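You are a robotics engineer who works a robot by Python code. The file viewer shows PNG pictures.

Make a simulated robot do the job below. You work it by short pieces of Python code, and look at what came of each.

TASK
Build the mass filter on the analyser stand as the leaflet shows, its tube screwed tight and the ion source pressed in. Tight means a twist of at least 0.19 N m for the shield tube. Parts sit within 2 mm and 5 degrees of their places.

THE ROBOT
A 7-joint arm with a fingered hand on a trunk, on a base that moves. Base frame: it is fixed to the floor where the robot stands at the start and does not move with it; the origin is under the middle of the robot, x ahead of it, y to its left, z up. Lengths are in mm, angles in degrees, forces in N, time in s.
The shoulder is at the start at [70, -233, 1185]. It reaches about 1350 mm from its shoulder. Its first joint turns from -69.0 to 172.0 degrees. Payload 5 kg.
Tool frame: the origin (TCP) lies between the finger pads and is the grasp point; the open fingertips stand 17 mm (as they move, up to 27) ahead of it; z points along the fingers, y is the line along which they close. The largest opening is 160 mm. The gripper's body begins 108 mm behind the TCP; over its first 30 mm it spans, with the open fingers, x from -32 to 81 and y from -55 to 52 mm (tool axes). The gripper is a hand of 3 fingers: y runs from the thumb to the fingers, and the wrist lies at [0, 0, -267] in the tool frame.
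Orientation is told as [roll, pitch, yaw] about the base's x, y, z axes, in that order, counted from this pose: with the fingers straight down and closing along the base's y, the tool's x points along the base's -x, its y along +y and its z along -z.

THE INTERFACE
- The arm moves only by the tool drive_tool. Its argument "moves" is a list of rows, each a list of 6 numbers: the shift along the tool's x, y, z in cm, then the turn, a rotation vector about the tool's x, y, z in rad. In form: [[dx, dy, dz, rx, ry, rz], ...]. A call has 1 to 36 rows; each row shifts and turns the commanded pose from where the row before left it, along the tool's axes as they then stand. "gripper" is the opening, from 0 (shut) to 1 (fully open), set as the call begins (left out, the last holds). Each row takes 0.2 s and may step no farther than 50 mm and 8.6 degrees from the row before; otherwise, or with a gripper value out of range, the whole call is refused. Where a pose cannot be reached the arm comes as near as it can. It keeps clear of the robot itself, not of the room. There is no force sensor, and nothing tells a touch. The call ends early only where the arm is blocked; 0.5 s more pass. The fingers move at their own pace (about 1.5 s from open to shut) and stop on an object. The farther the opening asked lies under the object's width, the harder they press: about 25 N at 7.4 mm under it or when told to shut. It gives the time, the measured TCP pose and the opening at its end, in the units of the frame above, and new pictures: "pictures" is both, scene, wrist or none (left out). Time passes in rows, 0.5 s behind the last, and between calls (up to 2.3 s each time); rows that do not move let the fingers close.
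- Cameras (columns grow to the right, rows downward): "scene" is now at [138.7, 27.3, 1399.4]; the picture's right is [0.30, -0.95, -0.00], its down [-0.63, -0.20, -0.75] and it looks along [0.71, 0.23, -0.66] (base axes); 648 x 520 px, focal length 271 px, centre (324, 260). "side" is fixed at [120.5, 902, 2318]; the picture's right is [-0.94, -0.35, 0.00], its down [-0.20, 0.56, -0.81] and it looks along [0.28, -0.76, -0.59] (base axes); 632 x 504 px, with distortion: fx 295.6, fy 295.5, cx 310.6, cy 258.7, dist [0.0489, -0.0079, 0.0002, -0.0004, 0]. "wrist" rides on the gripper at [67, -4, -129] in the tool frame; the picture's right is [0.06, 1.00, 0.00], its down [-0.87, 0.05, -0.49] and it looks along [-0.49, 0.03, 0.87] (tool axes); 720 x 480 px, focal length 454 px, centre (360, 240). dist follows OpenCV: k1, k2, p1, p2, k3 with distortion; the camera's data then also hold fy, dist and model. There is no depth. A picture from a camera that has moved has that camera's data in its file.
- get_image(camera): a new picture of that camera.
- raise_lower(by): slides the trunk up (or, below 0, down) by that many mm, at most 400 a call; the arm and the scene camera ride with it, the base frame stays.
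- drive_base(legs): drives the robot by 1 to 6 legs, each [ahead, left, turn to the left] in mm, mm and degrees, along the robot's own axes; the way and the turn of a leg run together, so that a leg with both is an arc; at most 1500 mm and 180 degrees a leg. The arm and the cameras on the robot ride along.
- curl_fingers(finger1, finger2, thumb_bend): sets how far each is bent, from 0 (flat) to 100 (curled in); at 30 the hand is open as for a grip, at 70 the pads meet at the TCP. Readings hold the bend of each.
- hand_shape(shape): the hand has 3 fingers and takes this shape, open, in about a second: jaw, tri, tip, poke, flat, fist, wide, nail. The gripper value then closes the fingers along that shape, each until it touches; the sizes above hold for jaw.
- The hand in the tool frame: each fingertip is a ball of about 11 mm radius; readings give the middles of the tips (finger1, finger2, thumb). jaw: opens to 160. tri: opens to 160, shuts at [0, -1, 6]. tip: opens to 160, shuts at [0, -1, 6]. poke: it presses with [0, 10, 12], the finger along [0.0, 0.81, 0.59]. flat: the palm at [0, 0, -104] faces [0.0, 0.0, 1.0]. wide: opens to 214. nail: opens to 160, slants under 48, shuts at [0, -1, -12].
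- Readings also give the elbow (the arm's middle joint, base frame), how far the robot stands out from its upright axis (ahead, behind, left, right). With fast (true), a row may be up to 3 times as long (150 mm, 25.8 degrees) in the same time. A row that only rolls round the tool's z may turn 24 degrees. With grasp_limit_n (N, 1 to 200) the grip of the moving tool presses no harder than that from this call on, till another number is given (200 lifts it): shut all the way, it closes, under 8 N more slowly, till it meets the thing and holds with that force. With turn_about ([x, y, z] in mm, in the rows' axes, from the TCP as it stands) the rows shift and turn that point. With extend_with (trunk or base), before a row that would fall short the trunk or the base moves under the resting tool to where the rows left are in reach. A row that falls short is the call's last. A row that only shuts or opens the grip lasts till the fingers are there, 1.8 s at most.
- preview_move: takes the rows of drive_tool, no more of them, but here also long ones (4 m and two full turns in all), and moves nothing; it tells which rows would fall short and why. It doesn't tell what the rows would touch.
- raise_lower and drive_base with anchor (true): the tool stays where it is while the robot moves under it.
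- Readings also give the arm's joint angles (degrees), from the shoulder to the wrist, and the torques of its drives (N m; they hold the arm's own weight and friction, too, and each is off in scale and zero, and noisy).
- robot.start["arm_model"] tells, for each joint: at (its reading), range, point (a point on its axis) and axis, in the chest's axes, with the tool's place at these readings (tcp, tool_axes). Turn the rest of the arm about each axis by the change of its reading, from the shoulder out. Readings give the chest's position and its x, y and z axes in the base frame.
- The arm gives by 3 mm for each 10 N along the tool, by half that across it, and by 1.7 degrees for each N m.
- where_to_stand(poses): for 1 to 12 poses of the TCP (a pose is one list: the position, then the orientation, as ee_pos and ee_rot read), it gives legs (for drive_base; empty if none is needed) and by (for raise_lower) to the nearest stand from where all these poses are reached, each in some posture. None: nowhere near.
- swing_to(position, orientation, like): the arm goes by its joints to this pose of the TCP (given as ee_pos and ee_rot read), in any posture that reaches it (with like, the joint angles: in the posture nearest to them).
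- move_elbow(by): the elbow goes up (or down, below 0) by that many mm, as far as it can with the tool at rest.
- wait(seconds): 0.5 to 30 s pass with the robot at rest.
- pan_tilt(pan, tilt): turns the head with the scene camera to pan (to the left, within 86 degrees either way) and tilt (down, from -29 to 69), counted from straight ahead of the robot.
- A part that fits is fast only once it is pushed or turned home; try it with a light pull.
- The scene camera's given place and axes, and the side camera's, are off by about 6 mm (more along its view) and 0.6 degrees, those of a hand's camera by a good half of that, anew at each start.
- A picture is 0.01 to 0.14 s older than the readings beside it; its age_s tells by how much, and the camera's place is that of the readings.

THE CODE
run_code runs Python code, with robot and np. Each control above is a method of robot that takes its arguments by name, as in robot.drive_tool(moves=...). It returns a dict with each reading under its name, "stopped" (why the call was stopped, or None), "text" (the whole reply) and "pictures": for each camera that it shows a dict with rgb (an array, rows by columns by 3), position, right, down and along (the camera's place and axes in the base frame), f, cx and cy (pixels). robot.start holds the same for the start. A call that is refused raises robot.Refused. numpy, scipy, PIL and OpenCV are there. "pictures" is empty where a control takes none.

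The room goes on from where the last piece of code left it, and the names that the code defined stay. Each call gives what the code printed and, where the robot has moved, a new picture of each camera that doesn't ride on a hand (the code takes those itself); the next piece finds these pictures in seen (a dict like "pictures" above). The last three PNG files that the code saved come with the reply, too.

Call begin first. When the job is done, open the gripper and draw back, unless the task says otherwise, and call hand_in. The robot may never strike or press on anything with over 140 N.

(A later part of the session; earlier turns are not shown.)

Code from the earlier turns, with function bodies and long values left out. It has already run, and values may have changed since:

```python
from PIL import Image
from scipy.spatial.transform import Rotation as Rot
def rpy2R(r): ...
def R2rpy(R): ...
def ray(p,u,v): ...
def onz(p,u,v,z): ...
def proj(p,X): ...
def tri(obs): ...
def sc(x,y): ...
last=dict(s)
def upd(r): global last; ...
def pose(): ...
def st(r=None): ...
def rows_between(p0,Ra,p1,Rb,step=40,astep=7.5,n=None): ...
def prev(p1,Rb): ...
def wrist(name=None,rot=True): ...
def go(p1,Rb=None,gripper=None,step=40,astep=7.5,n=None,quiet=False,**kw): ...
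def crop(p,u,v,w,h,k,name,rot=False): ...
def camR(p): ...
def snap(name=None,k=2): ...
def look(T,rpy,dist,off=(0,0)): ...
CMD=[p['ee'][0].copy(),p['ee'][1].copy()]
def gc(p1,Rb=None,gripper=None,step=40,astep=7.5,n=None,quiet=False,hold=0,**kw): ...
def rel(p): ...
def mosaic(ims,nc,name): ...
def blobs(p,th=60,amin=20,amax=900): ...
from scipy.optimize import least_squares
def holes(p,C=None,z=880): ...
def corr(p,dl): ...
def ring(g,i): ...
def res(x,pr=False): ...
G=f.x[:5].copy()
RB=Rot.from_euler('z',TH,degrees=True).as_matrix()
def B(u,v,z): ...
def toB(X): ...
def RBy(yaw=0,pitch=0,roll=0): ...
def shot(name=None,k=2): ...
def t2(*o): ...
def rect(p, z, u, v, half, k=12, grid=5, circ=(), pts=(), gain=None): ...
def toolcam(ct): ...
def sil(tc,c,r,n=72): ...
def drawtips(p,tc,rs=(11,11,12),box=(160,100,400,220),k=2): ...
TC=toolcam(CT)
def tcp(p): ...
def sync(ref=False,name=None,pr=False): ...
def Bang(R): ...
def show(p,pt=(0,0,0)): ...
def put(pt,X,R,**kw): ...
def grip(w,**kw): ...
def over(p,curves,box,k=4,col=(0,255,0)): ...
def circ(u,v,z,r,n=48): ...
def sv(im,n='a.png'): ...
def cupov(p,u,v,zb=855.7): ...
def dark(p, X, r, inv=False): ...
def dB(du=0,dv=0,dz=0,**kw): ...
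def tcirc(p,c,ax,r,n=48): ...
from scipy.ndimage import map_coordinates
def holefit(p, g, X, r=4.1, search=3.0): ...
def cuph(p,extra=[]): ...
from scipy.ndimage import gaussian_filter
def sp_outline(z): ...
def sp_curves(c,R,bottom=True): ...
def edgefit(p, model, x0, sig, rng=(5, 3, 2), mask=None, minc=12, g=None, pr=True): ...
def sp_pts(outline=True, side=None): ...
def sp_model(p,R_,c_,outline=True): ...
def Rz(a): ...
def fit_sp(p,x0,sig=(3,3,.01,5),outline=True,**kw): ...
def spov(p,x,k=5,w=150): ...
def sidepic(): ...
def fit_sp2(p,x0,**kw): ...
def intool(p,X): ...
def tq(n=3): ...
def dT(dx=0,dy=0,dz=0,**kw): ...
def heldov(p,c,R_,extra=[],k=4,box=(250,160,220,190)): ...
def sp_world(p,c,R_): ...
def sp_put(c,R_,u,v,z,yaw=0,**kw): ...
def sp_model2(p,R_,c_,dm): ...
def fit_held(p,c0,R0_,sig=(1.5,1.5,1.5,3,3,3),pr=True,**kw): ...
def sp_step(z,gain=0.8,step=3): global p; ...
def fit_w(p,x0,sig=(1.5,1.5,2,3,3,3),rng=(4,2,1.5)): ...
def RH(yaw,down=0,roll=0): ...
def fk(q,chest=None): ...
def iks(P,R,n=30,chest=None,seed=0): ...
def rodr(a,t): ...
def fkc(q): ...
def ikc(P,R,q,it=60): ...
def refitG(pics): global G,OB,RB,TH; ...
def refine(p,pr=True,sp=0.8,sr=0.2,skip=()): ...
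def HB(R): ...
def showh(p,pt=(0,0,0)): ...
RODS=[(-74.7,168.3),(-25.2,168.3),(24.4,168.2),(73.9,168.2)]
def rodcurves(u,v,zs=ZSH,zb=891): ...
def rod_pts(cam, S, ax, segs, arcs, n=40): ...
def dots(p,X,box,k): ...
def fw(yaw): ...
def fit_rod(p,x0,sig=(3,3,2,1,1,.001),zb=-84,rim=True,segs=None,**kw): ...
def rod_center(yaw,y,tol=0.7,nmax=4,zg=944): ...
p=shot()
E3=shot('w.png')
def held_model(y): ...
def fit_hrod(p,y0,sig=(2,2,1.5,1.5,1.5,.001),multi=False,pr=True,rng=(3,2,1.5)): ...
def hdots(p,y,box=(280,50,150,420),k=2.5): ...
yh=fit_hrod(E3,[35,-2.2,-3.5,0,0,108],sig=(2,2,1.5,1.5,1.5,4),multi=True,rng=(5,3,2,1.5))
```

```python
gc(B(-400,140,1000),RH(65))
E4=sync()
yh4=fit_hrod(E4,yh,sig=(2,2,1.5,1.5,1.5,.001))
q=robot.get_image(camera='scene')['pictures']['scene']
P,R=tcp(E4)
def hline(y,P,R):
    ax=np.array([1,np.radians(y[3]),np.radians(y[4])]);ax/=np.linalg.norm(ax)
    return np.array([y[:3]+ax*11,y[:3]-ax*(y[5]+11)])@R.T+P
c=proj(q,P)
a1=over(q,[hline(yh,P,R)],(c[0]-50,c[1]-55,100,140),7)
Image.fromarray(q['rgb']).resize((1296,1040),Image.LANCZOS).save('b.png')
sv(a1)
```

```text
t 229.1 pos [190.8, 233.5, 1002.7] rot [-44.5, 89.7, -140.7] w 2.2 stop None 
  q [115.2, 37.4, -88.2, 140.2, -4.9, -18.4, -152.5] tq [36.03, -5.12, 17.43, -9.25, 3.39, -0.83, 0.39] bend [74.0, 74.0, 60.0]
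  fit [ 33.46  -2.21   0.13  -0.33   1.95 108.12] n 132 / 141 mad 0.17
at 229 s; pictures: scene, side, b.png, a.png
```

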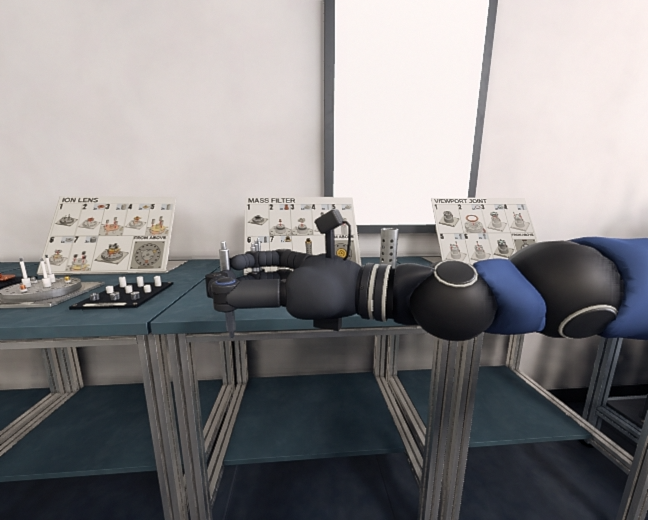

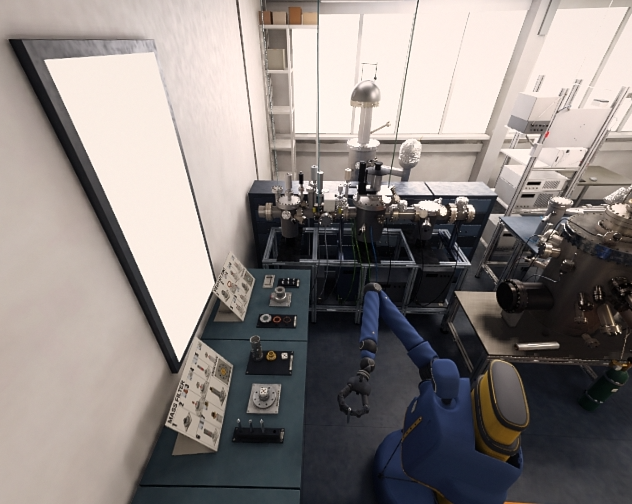

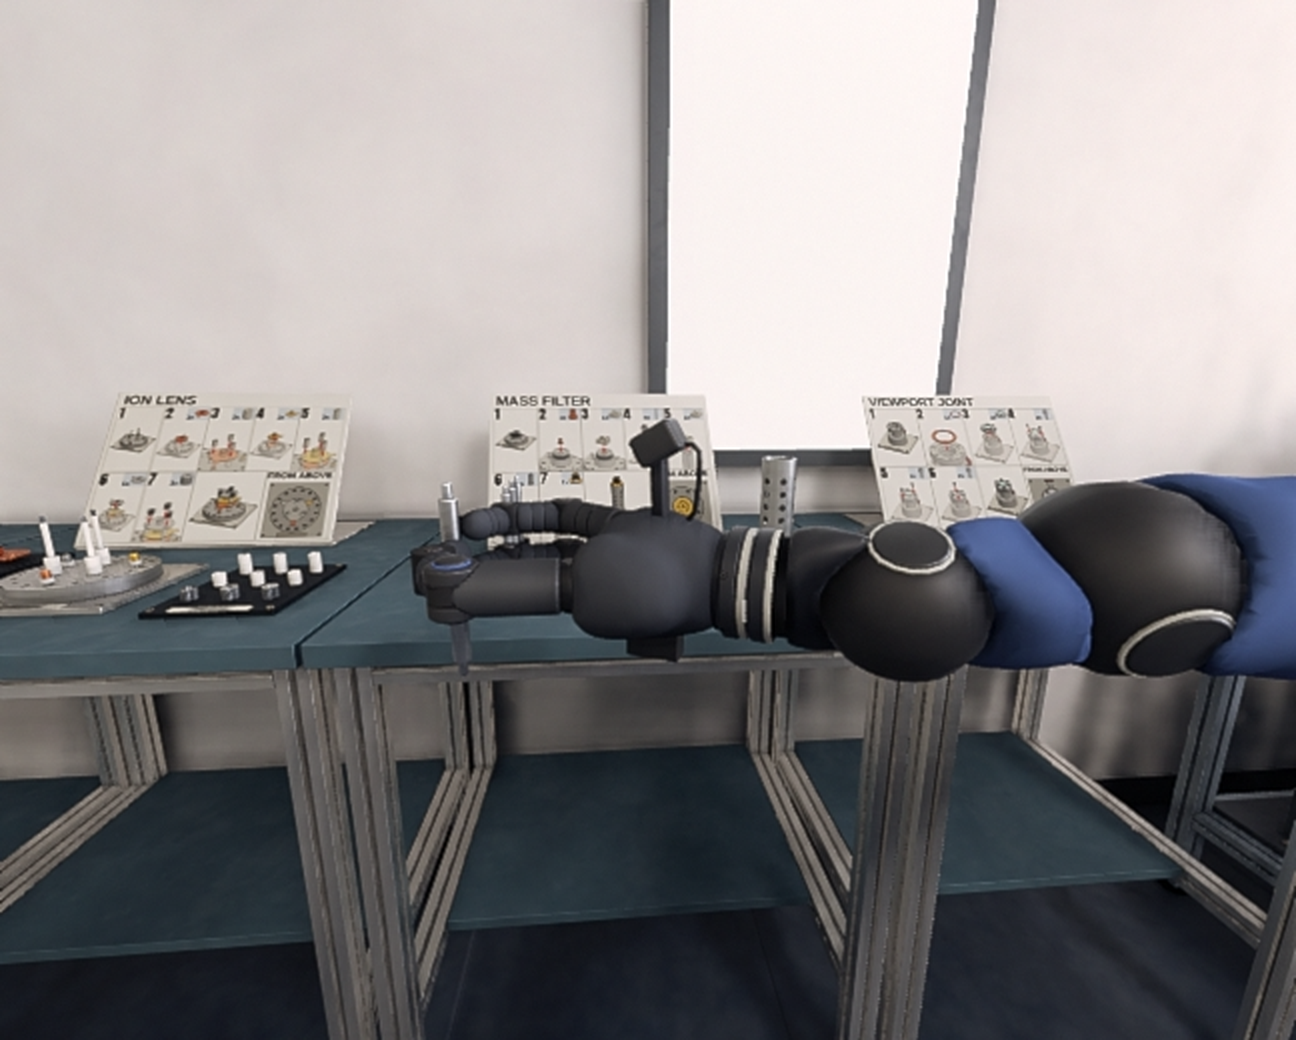

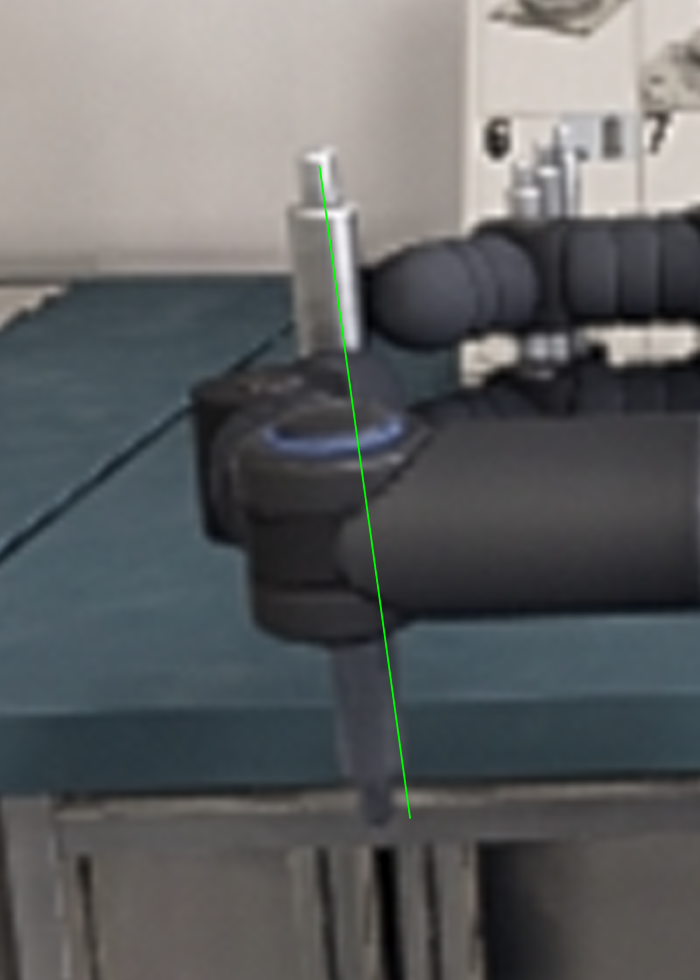

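```python
QS=q
# calibrate the head camera's rotation with known points: tube axis, leaflet..., here by vertical edges
def vedge(q,u0,v0,u1,v1,w=3):
    g=gaussian_filter(q['rgb'].astype(float).mean(2),.5);o=[]
    for t in np.linspace(0,1,40):
        u=u0+(u1-u0)*t;v=v0+(v1-v0)*t;s_=np.arange(-w,w+.01,.1)
        val=map_coordinates(g,[v+0*s_,u+s_],order=3);d=np.abs(np.gradient(val));ww=np.clip(d-.5*d.max(),0,None);o.append((u+(ww*s_).sum()/ww.sum(),v))
    o=np.array(o);k=np.polyfit(o[:,1],o[:,0],1);r_=o[:,0]-np.polyval(k,o[:,1])
    n=np.cross(ray(q,np.polyval(k,v0),v0)[1],ray(q,np.polyval(k,v1),v1)[1]);n/=np.linalg.norm(n)
    return np.degrees(np.arcsin(n[2])),r_.std()
print('window left',vedge(QS,335,5,333,190,2),'window right',vedge(QS,490,5,470,190,3),'leg',vedge(QS,148,380,165,515,3))
def scene_model(y):
    ax=np.array([1,np.radians(y[3]),np.radians(y[4])]);ax/=np.linalg.norm(ax);L=y[5]
    S=P+R@np.array(y[:3])+y[6]*QS['right']+y[7]*QS['down']
    return rod_pts(QS['position'],S,R@ax,[(-22,-2,6,14),(2.5,9,3,5),(-L+3,-88,6,14),(-L-8.5,-L-5.5,3,2)],[(0,6,True),(10.9,2,False),(-L-9.7,3,True)])
ys=edgefit(QS,scene_model,[33.5,-2.2,-1,-.3,.5,111,-1.5,-2.5],[.001,.001,.001,.001,2,3,3,3],rng=(2.5,1.5,1),minc=4)
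sv(dots(QS,scene_model(ys)[0],(c[0]-30,c[1]-45,60,120),8))
for tl in (0,0.5,1,1.5):
    fit_hrod(E4,[33.5,-2.2,-1,-.3,tl,110],sig=(2,2,3,1.5,.001,4))
```

```text
window left (np.float64(0.3751268759463335), np.float64(0.18770040168861643)) window right (np.float64(0.31900111177144846), np.float64(0.17264723541109017)) leg (np.float64(3.16842144825247), np.float64(1.3760156189374009))
  fit [ 33.5   -2.2   -1.    -0.3    1.28 112.86  -4.4   -2.63] n 82 / 97 mad 0.27
  fit [ 34.2   -2.22  -1.85  -0.35   0.   111.1 ] n 133 / 141 mad 0.20
  fit [ 34.02  -2.22  -1.36  -0.35   0.5  110.25] n 135 / 141 mad 0.19
  fit [ 33.84  -2.22  -0.9   -0.35   1.   109.43] n 135 / 141 mad 0.18
  fit [ 33.67  -2.21  -0.45  -0.33   1.5  108.64] n 134 / 141 mad 0.18
at 229 s; pictures: a.png
```

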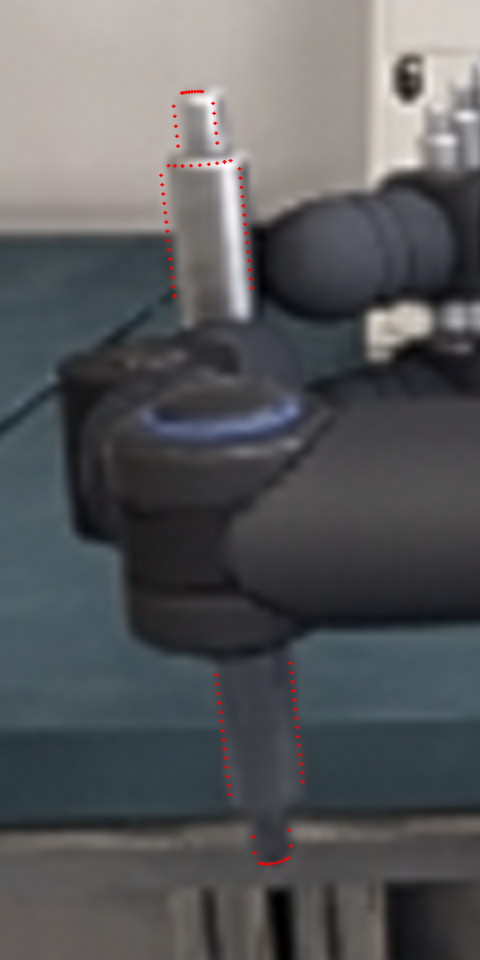

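```python
LB=110.0;PIN=11.0;ZSP=921.0
yh=fit_hrod(E4,[34,-2.2,-1.3,-.35,.6,LB],sig=(2,2,1,1.5,.7,.001))
def hax(y):
    ax=np.array([1,np.radians(y[3]),np.radians(y[4])]);return ax/np.linalg.norm(ax)
def htip(y): return np.array(y[:3])-hax(y)*(LB+PIN)
def rodR(y,yaw,lean=0):
    # hand orientation that makes the rod upright (lean>0: top toward the hand)
    ax=hax(y);v=np.cross(ax,[1,0,0]);Rc=Rot.from_rotvec(v).as_matrix()
    return RH(yaw,-lean)@Rc
def rod_w(p,y):
    P,R=tcp(p);a=RB.T@R@hax(y);return toB(P+R@htip(y)),np.degrees(a[:2])
gc(B(-220,60,1050),RH(35),quiet=True)
put(htip(yh),B(-20,0,945),rodR(yh,30))
put(htip(yh),B(8,8,936),rodR(yh,30),step=10)
E5=sync(True,'w.png',True)
yh=fit_hrod(E5,yh,sig=(1,1,.3,1,.3,.001));print(rod_w(E5,yh))
def insov(p,y,k=5,box=(270,340,150,140)):
    P,R=tcp(p);t=htip(y);ax=hax(y)
    L=[circ(a,b,ZSP,3.5) for a in (8,-8) for b in (8,-8)]+[circ(-.2,.3,920.8,2.5),tcirc(p,t+1.3*ax,ax,3),tcirc(p,t+PIN*ax,ax,6)]
    return over(p,L,box,k)
sv(insov(E5,yh,7))
```

```text
fit [ 33.92  -2.22  -1.07  -0.35   0.72 110.  ] n 135 / 141 mad 0.17
  holes [2] r 3.91 corr [-0.22  0.26 -0.16 -0.09 -0.06  0.02] res 0.00
  fit [ 33.57  -2.26   0.14  -0.18   1.22 110.  ] n 122 / 141 mad 0.25
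(array([  9.71,   9.64, 934.76]), array([0.28, 0.1 ]))
at 234 s; pictures: scene, side, w.png, a.png
```

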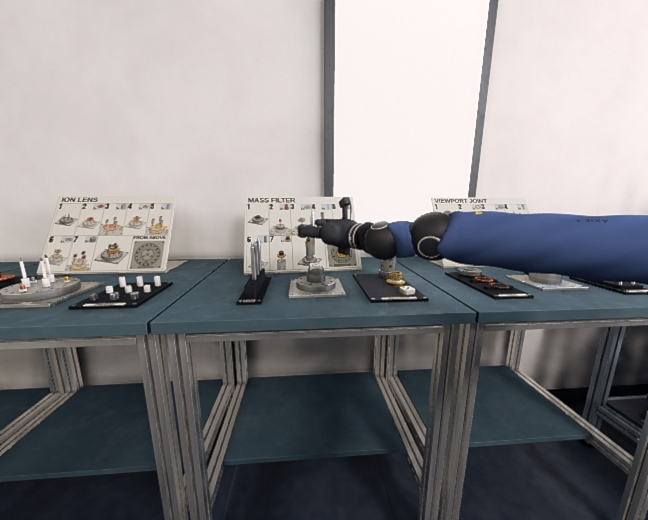

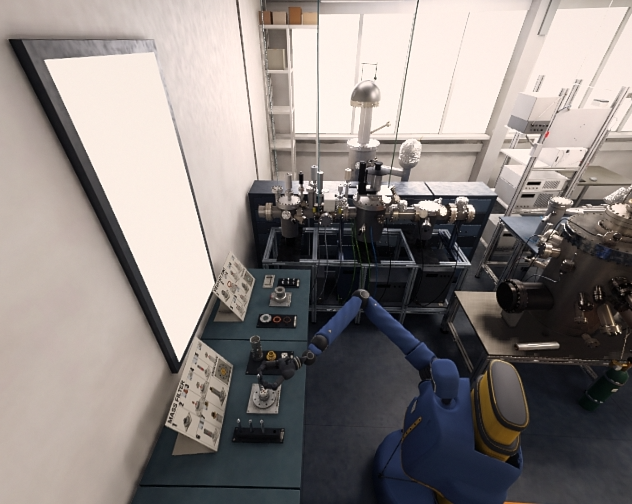

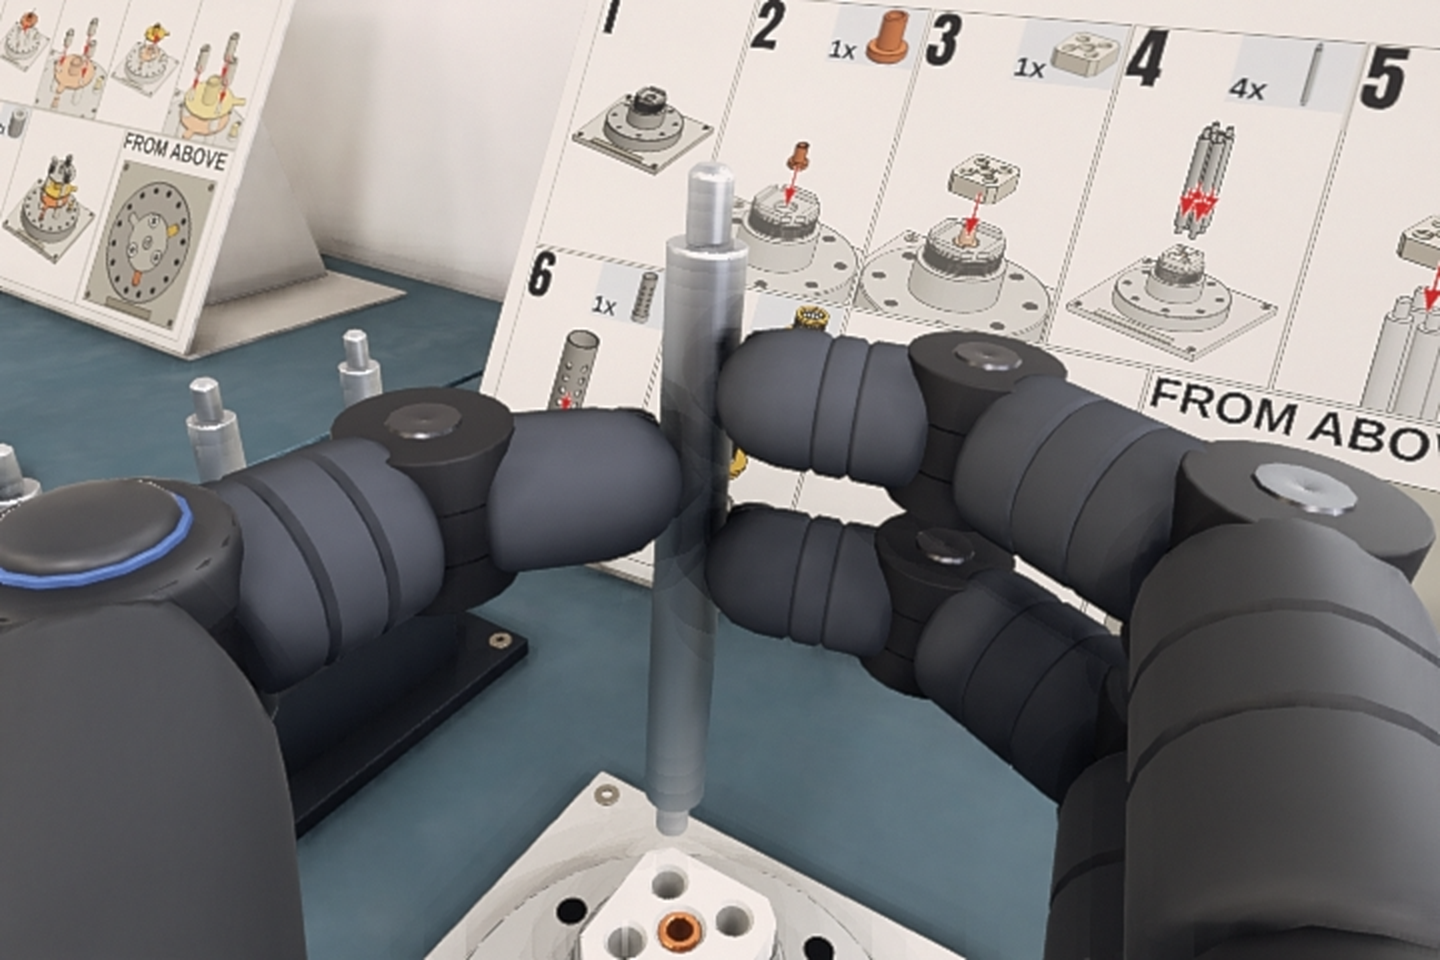

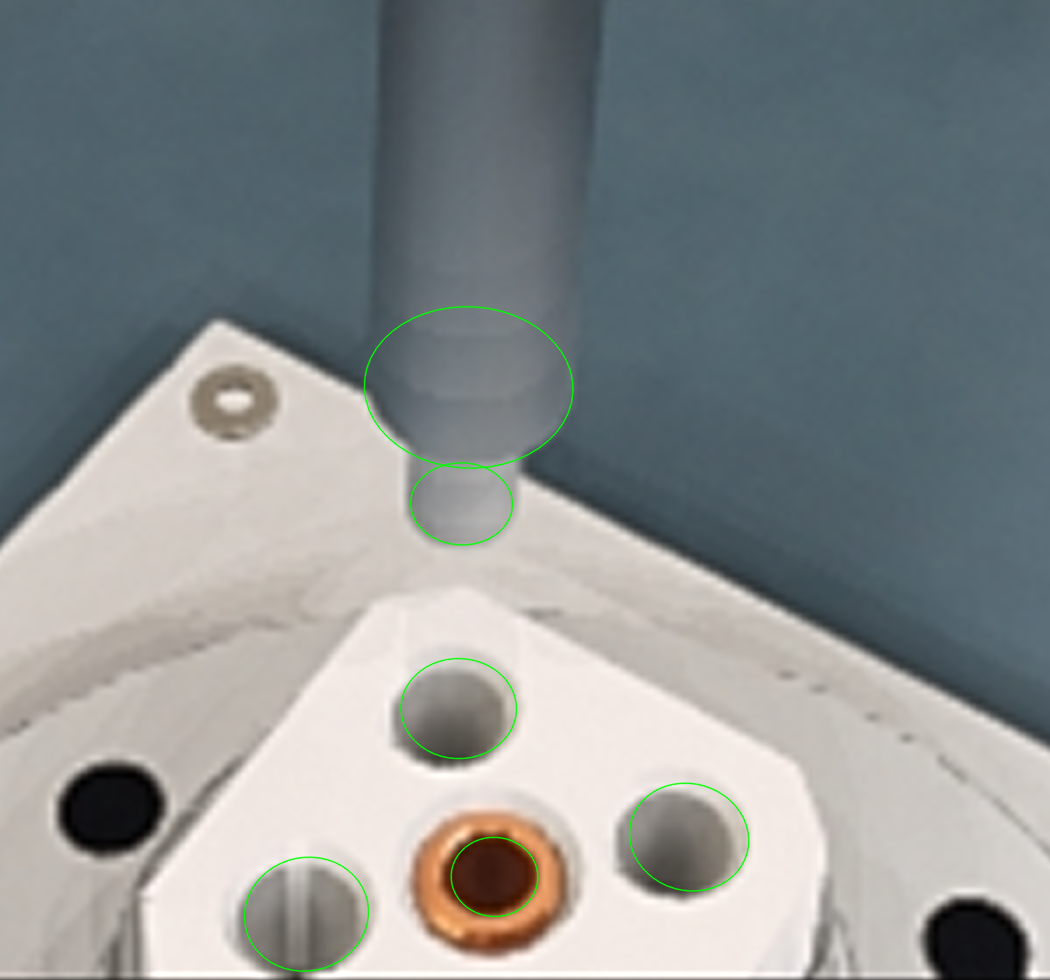

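```python
CUPB=np.array([-.23,.33,920.8])
def refine2(p,usecup=True):
    q=refine(p,False)
    X=[];U=[];W=[]
    if q['nh']>0: X+=list(ring(G,q['hh'][:,0]));U+=list(q['hh'][:,1:3]);W+=[.1]*q['nh']
    if usecup:
        c0=proj(q,B(*CUPB))
        if c0[1]<472:
            c=dark(q,B(*CUPB),2.5);u,v=np.round(c).astype(int);px=p['rgb'][v,u].astype(int)
            if np.linalg.norm(c-c0)<4 and px[0]>px[2]+15: X.append(B(*CUPB));U.append(c);W.append(.2)
    if not X: p['nh']=0;return p
    X=np.array(X);U=np.array(U);W=np.array(W)[:,None]
    f=least_squares(lambda x:np.r_[((proj(corr(p,x),X)-U)/W).ravel(),x[:3]/.9,x[3:]/.2],np.zeros(6),loss='soft_l1')
    r=corr(p,f.x);r['nh']=len(X);r['cx_']=f.x;r['res']=np.abs(f.fun[:-6].reshape(-1,2)*W).max();return r
def rlook(usecup=True):
    global p,yh
    p=refine2(shot(),usecup);P,R=tcp(p);CMD[0]=P;CMD[1]=R
    y2=fit_hrod(p,yh,sig=(1,1,.15,1,.15,.001),pr=False)
    t,a=rod_w(p,yh);t2_,a2=rod_w(p,y2)
    print('n',p['nh'],'res %.2f'%p.get('res',0),'tip',t,'tilt',a,'| slip',(y2-yh)[:5],'tip2',t2_,'tq',last['joint torques'])
    return t,y2
def rstep(h,z,gain=.8,step=3,usecup=True):
    t,a=rod_w(p,yh)
    dB((h[0]-t[0])*gain,(h[1]-t[1])*gain,z-t[2],step=step)
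    return rlook(usecup)
yh=np.array([33.85,-2.25,-0.8,-.2,.8,LB]);yh=fit_hrod(E5,yh,sig=(1,1,.1,1,.1,.001))
rlook()
rstep((8,8),927);rstep((8,8),923.5)
sv(insov(p,yh,7))
```

```text
fit [ 33.85  -2.24  -0.76  -0.18   0.86 110.  ] n 122 / 141 mad 0.33
n 2 res 0.10 tip [  9.31   9.17 935.5 ] tilt [-0.02 -0.2 ] | slip [-0.04 -0.    0.15  0.    0.06] tip2 [  9.32   9.18 935.45] tq [49.84, -3.69, 23.14, -6.01, 3.4, -0.7, 0.3]
n 3 res 0.04 tip [  7.17   7.75 929.24] tilt [-0.02 -0.14] | slip [-0.04  0.01  0.21 -0.01 -0.01] tip2 [  7.38   7.86 929.2 ] tq [50.02, -2.8, 22.69, -6.6, 3.34, -0.76, 0.18]
n 3 res 0.05 tip [  8.05   8.31 922.68] tilt [ 0.07 -0.06] | slip [-0.04 -0.02  0.11 -0.05  0.15] tip2 [  7.91   8.14 922.64] tq [50.17, -3.04, 22.82, -5.87, 3.58, -0.64, 0.26]
at 235 s; pictures: scene, side, a.png
```

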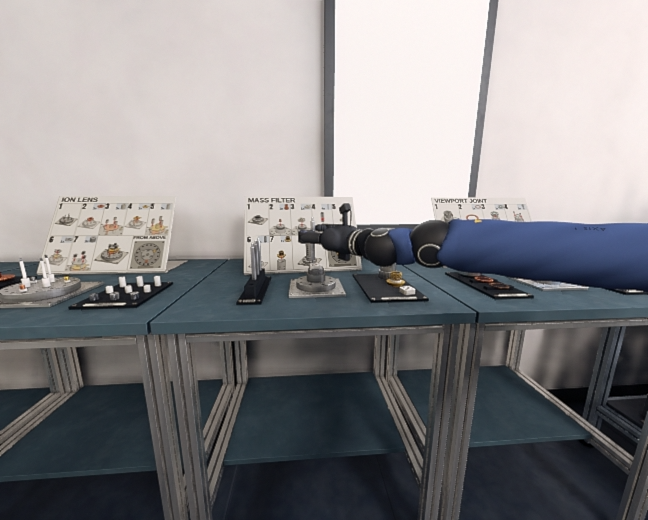

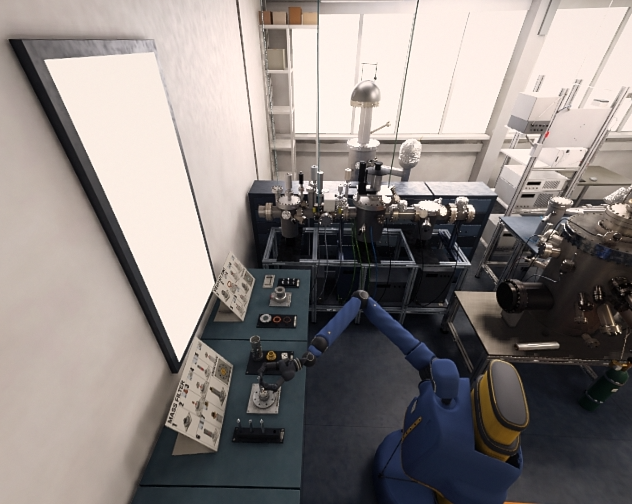

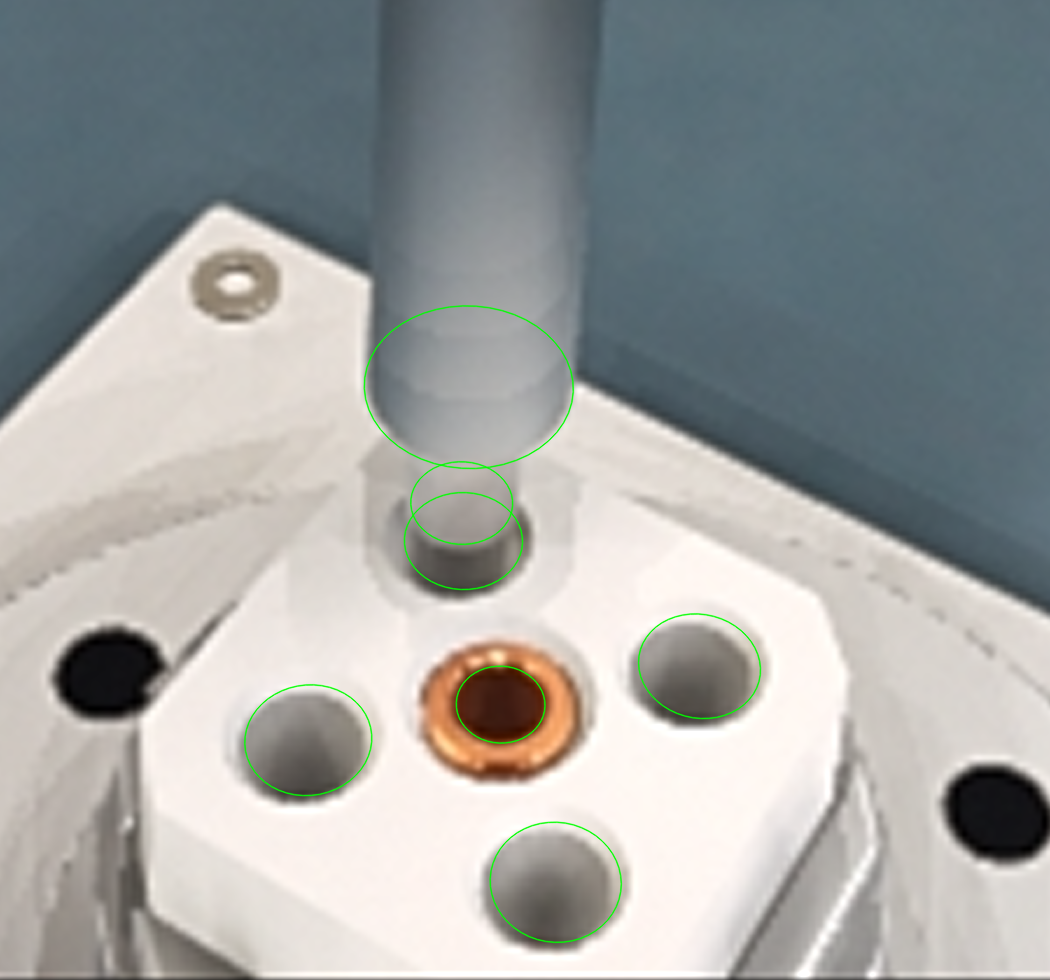

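```python
ims=[]
def rins(h,zs=(919.5,915.5,912,909.5),usecup=True):
    global ims
    ims=[]
    for z in zs:
        t,y2=rstep(h,z,.5,step=1.5,usecup=usecup);ims.append(insov(p,y2,4,(290,340,110,130)))
        if abs(y2[0]-yh[0])>1.2 or t[2]>z+2.2: print('resist');break
    mosaic(ims,len(ims),'a.png')
rins((7.9,8.1))
```

```text
n 3 res 0.05 tip [  7.57   8.81 919.39] tilt [-0.04 -0.06] | slip [-0.08 -0.01  0.09 -0.05  0.56] tip2 [  6.67   8.19 919.32] tq [50.9, -3.31, 23.08, -6.71, 3.6, -0.85, 0.3]
n 3 res 0.05 tip [  8.13   8.17 914.58] tilt [-0.07  0.03] | slip [-0.04 -0.    0.22 -0.03  0.11] tip2 [  8.14   8.11 914.54] tq [49.75, -2.78, 22.7, -6.63, 3.51, -0.67, 0.17]
n 2 res 0.09 tip [  7.66   7.73 912.47] tilt [0.   0.03] | slip [-0.29 -0.22  0.35 -0.23 -0.09] tip2 [  8.27   7.77 912.19] tq [50.37, -3.08, 22.96, -6.4, 3.52, -0.59, 0.22]
n 2 res 0.06 tip [  8.9    8.88 909.43] tilt [-0.06  0.1 ] | slip [-0.24 -0.3   0.23 -0.23 -0.03] tip2 [  9.26   8.87 909.19] tq [50.01, -4.35, 22.33, -7.16, 3.11, -0.42, 0.39]
at 239 s; pictures: scene, side, a.png
```

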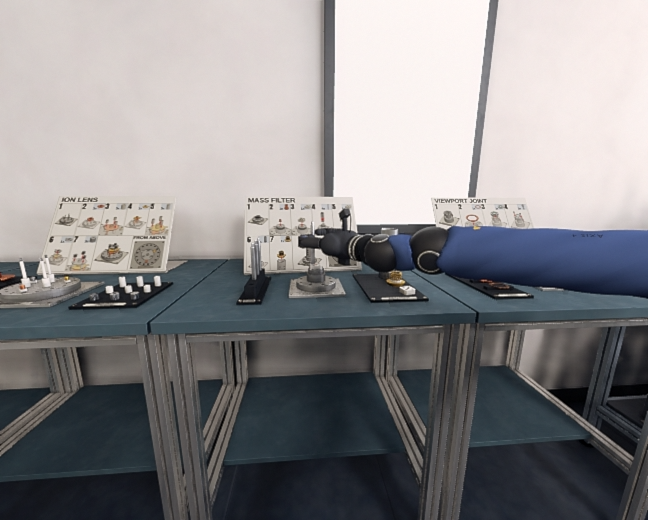

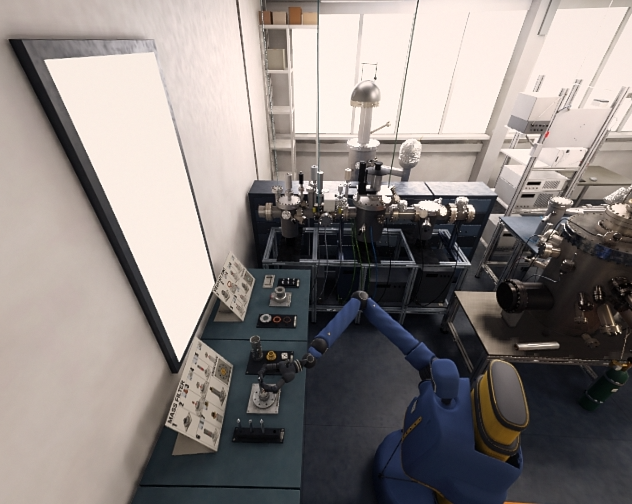

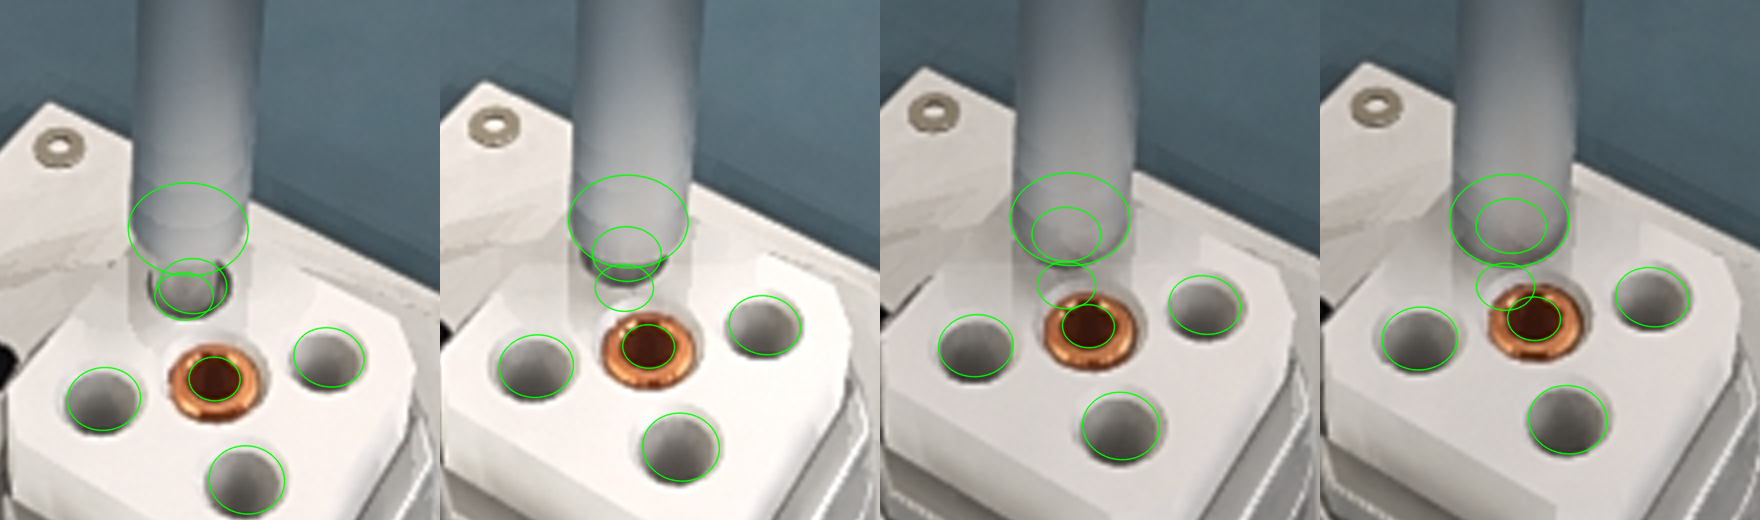

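```python
grip(30)
dT(0,0,-45,step=12)
F1=refine2(shot('w.png'));P,R=tcp(F1);CMD[0]=P;CMD[1]=R
y,X=fit_rod(F1,[8,8,1031,0,0,6],sig=(.3,1.5,2,.2,1,.001),zb=-106,rim=False)
sv(dots(F1,X,(290,60,140,340),3))
```

```text
grip 28.2 [68.0, 67.0, 52.0] [[15.1, 25.0, -12.1], [-14.8, 25.4, -11.5], [0.6, -27.8, -12.8]] None
  fit [   8.25    8.75 1031.18   -0.06   -0.      6.  ] n 78 / 97 mad 0.27
at 241 s; pictures: scene, side, w.png, a.png
```

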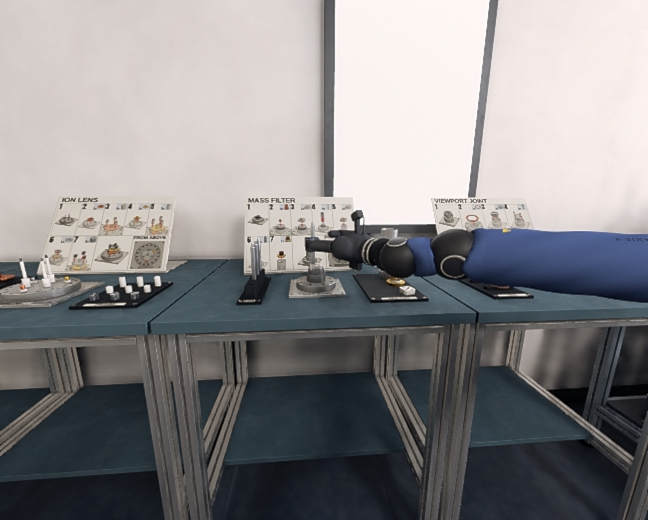

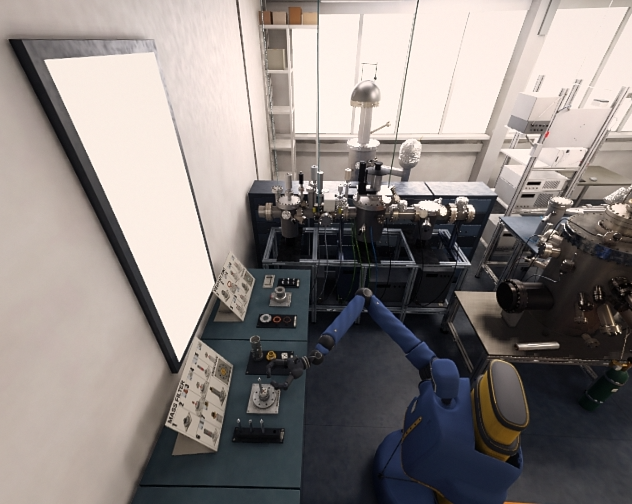

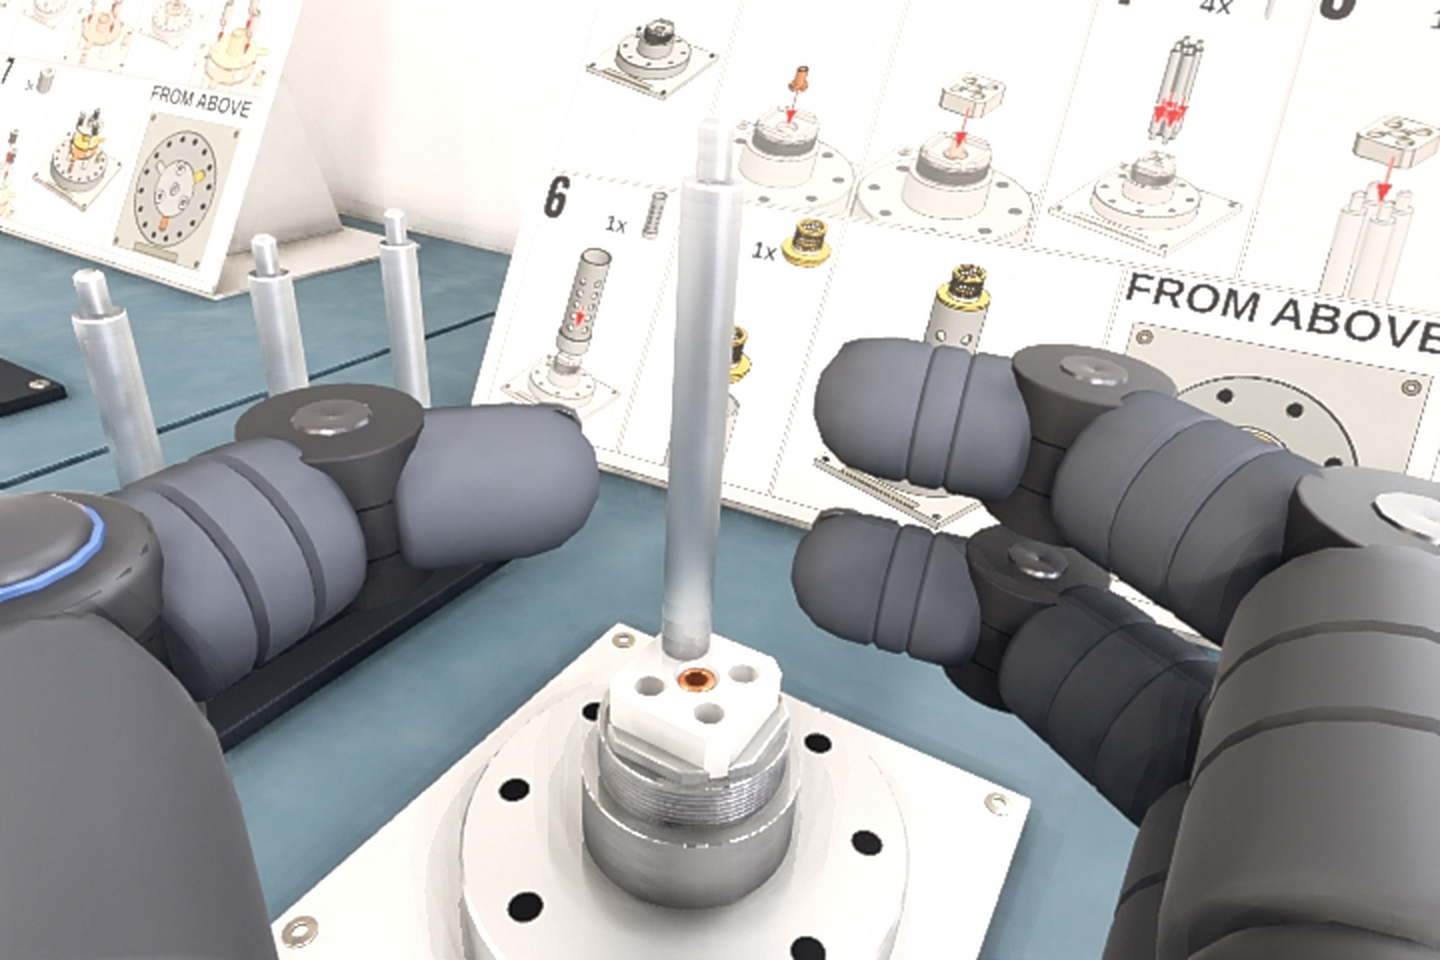

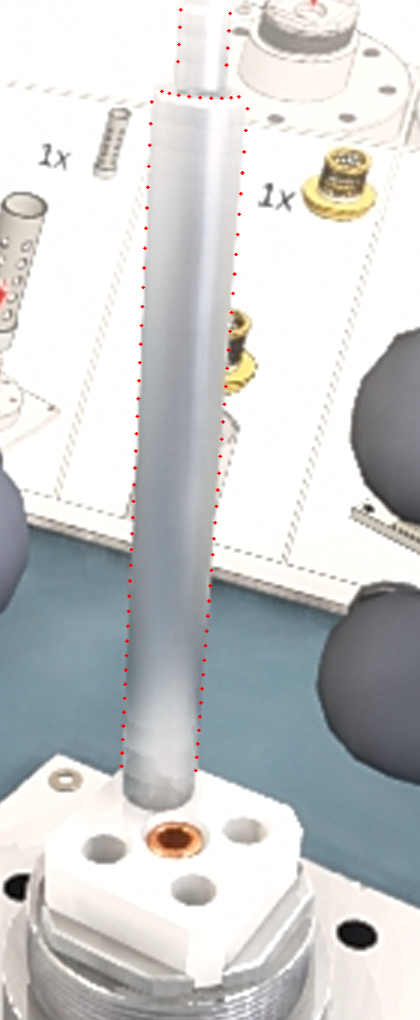

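```python
PR=np.array([0,-1.7,-3.3])
def rod_approach(i,yaw=15):
    global p,y,X
    u,v=RODS[i];v+=2.0
    put(PR,B(*(np.array([u,v,965.])-75*fw(yaw))),RH(yaw),gripper=36/160)
    put(PR,B(*(np.array([u,v,944.])-28*fw(yaw))),RH(yaw),step=15)
    p=sync()
    best=None;g=gaussian_filter(p['rgb'].astype(float).mean(2),.7);gy,gx=np.gradient(g)
    for dl in np.arange(-4,4.1,1):
        y0=np.array([u,v,978,0,0,6.]);y0[:2]+=dl*fw(yaw+90)[:2]
        yy,XX=fit_rod(p,y0,sig=(2,3,2,.3,.5,.001),pr=False);q=proj(p,XX[:80]);s_=np.minimum(np.abs(map_coordinates(gx,[q[:,1],q[:,0]],order=1)),12).mean()
        if best is None or s_>best[0]:best=(s_,yy,XX)
    _,y,X=best;print(y,intool(p,B(y[0],y[1],944))-PR)
dT(0,0,-50)
gc(B(-150,40,1000),RH(20),quiet=True)
rod_approach(1)
sv(dots(p,X,(240,10,240,420),2.5))
```

```text
[-25.22 170.47 976.95  -0.03   0.14   6.  ] [ 0.96 -0.68 28.5 ]
at 247 s; pictures: scene, side, a.png
```

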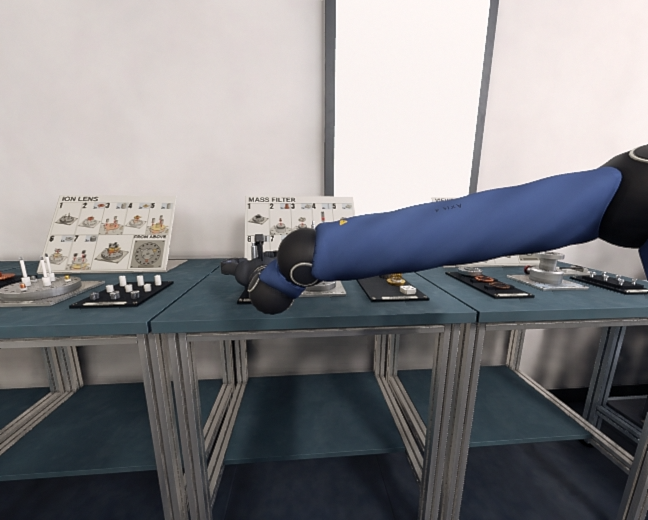

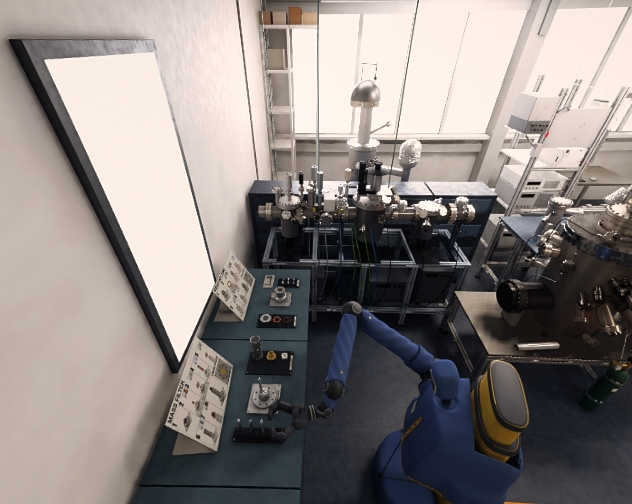

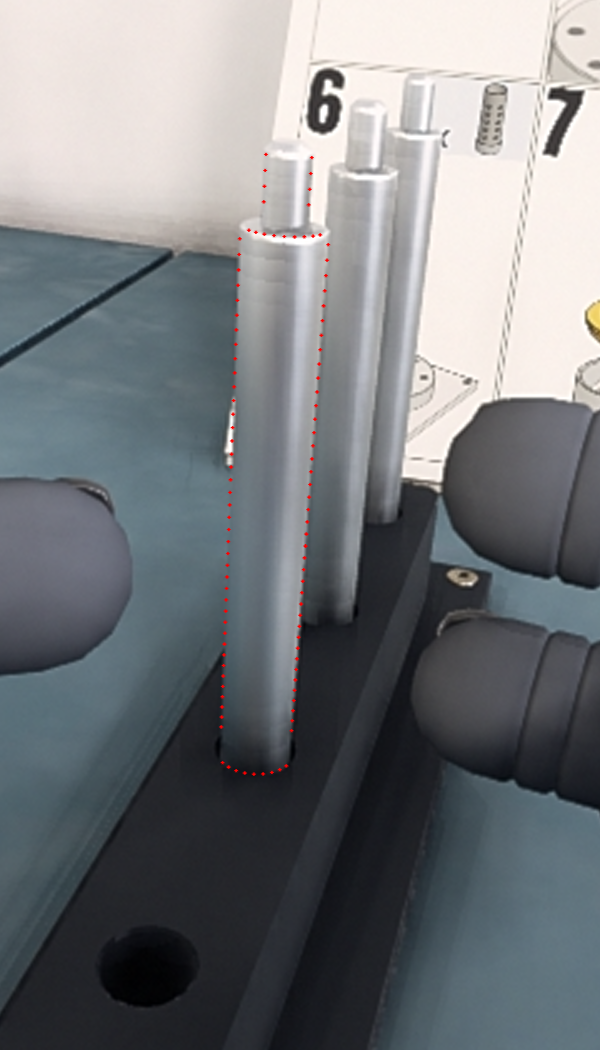

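```python
def rod_pick(yaw=15):
    global p,y,X,yh
    p,y,X=rod_center(yaw,y,zg=943,tol=.6)
    pre=intool(p,B(*y[:3]))
    e=intool(p,B(y[0],y[1],943))-PR
    if abs(e[1])>1.5 or abs(e[2])>1.8: print('not centred');return False
    grip(16,grasp_limit_n=10);grip(0,grasp_limit_n=10)
    upd(robot.wait(seconds=.5))
    dB(0,0,12,step=4);dB(0,0,45,step=8)
    p=shot();print(last['width'],last['fingertips'],'pre',pre)
    yh=fit_hrod(p,[pre[0]+.3,-2.2,-1.2,0,.6,LB],sig=(2,2,.25,1.5,.25,.001),multi=True,rng=(4,3,2,1.5))
    mosaic([hdots(p,yh,(290,50,130,400),2.5),np.vstack([hdots(p,yh,(300,60,100,100),5),hdots(p,yh,(290,340,100,100),5)])[:,:325+0]],2,'a.png') if False else None
    im=np.hstack([hdots(p,yh,(290,50,130,400),2.5),np.vstack([hdots(p,yh,(300,60,100,100),5),hdots(p,yh,(290,340,100,100),5)])]);sv(im)
    return True
rod_pick()
```

```text
[-25.23 170.46 976.94  -0.02   0.14   6.  ] err [-0.04 -0.68 28.49] ang [ 0.27  0.02 15.18]
[-24.72 170.75 977.69  -0.01   0.04   6.  ] err [-1.37 -0.2   0.54] ang [ 0.38  0.14 15.05]
  grip 16.6 [71.0, 72.0, 57.0] [[14.5, 18.4, -11.7], [-15.1, 17.2, -11.8], [-0.1, -20.3, -13.0]] None
  grip 4.5 [74.0, 74.0, 60.0] [[14.7, 12.2, -11.6], [-14.9, 11.8, -12.1], [0.5, -15.8, -12.9]] None
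4.0 [[14.7, 12.2, -11.6], [-14.9, 11.8, -12.1], [0.5, -15.8, -12.9]] pre [33.32 -2.13 -2.84]
  fit [ 33.15  -1.7   -1.11  -0.2    0.9  110.  ] n 111 / 141 mad 0.18
at 254 s; pictures: scene, side, a.png
```

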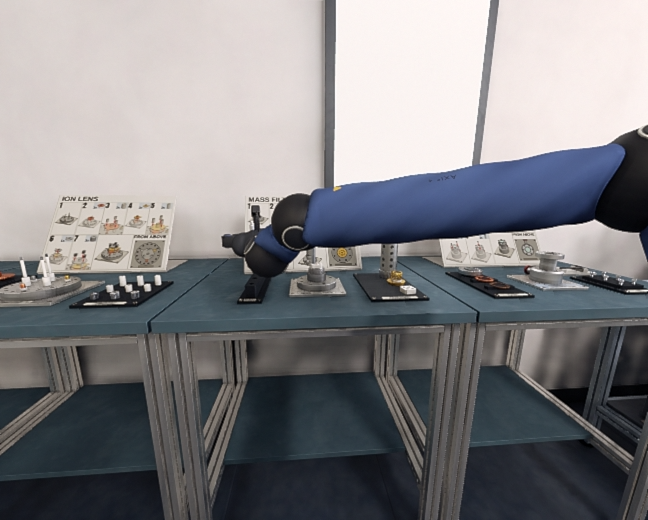

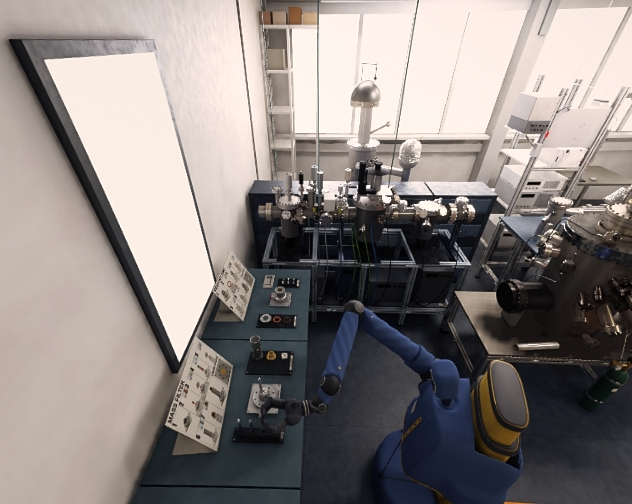

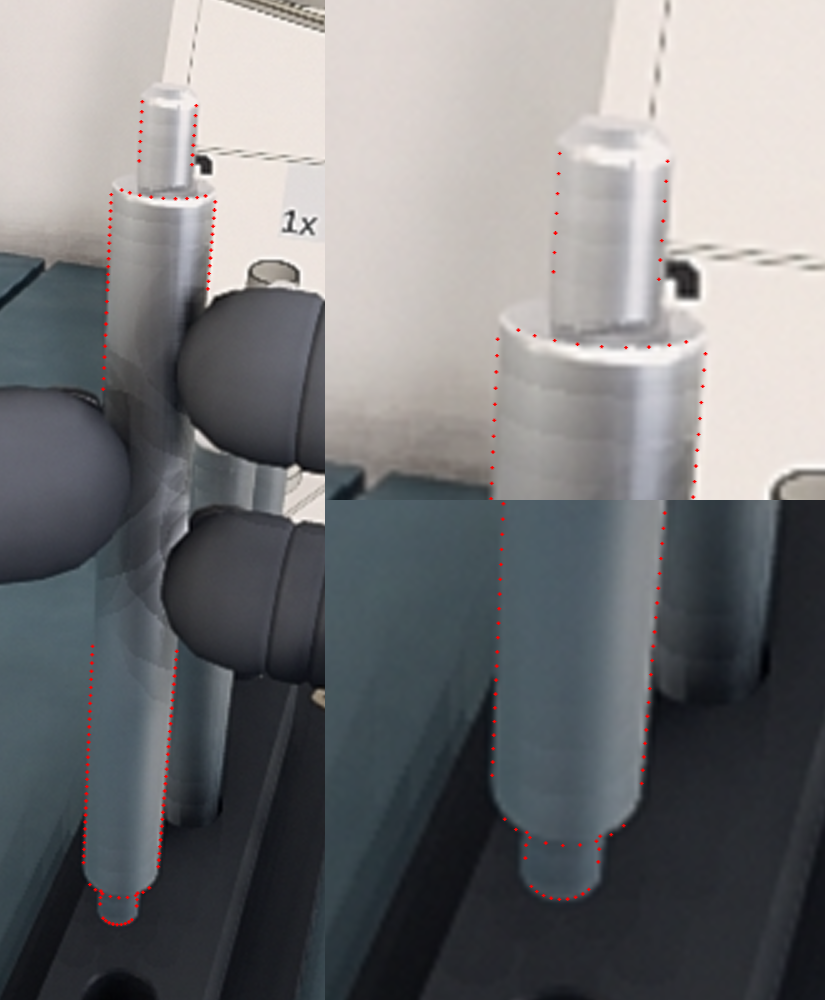

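```python
def rod_carry(h,yaw,lean=0):
    global p
    put(htip(yh),B(-140,130,938),rodR(yh,15))
    t=np.array([h[0],h[1],936.])
    put(htip(yh),B(*(t-130*fw(yaw))),rodR(yh,yaw,lean))
    put(htip(yh),B(*(t-30*fw(yaw))),rodR(yh,yaw,lean))
    print(last['joint angles']);rlook()
    put(htip(yh),B(*(t-5*fw(yaw)-[0,0,5])),rodR(yh,yaw,lean),step=8)
    rlook()
    Image.fromarray(p['rgb']).resize((1440,960),Image.LANCZOS).save('w.png');sv(insov(p,yh,6))
rod_carry((7.9,-7.9),52)
```

```text
[109.4, 32.8, -96.0, 97.9, 0.2, 6.4, -163.6]
n 4 res 0.74 tip [-10.48 -33.39 938.21] tilt [-0.06  0.55] | slip [-0.46 -0.4  -0.    0.09  0.51] tip2 [-11.61 -33.88 937.76] tq [51.43, -5.97, 23.0, -4.98, 3.7, -0.48, 0.17]
n 3 res 0.22 tip [  5.78 -11.26 930.44] tilt [0.  0.2] | slip [-0.25 -0.09  0.36  0.06 -0.55] tip2 [  6.55  -9.93 930.2 ] tq [52.52, -4.95, 23.28, -5.57, 4.01, -0.32, 0.42]
at 259 s; pictures: scene, side, w.png, a.png
```

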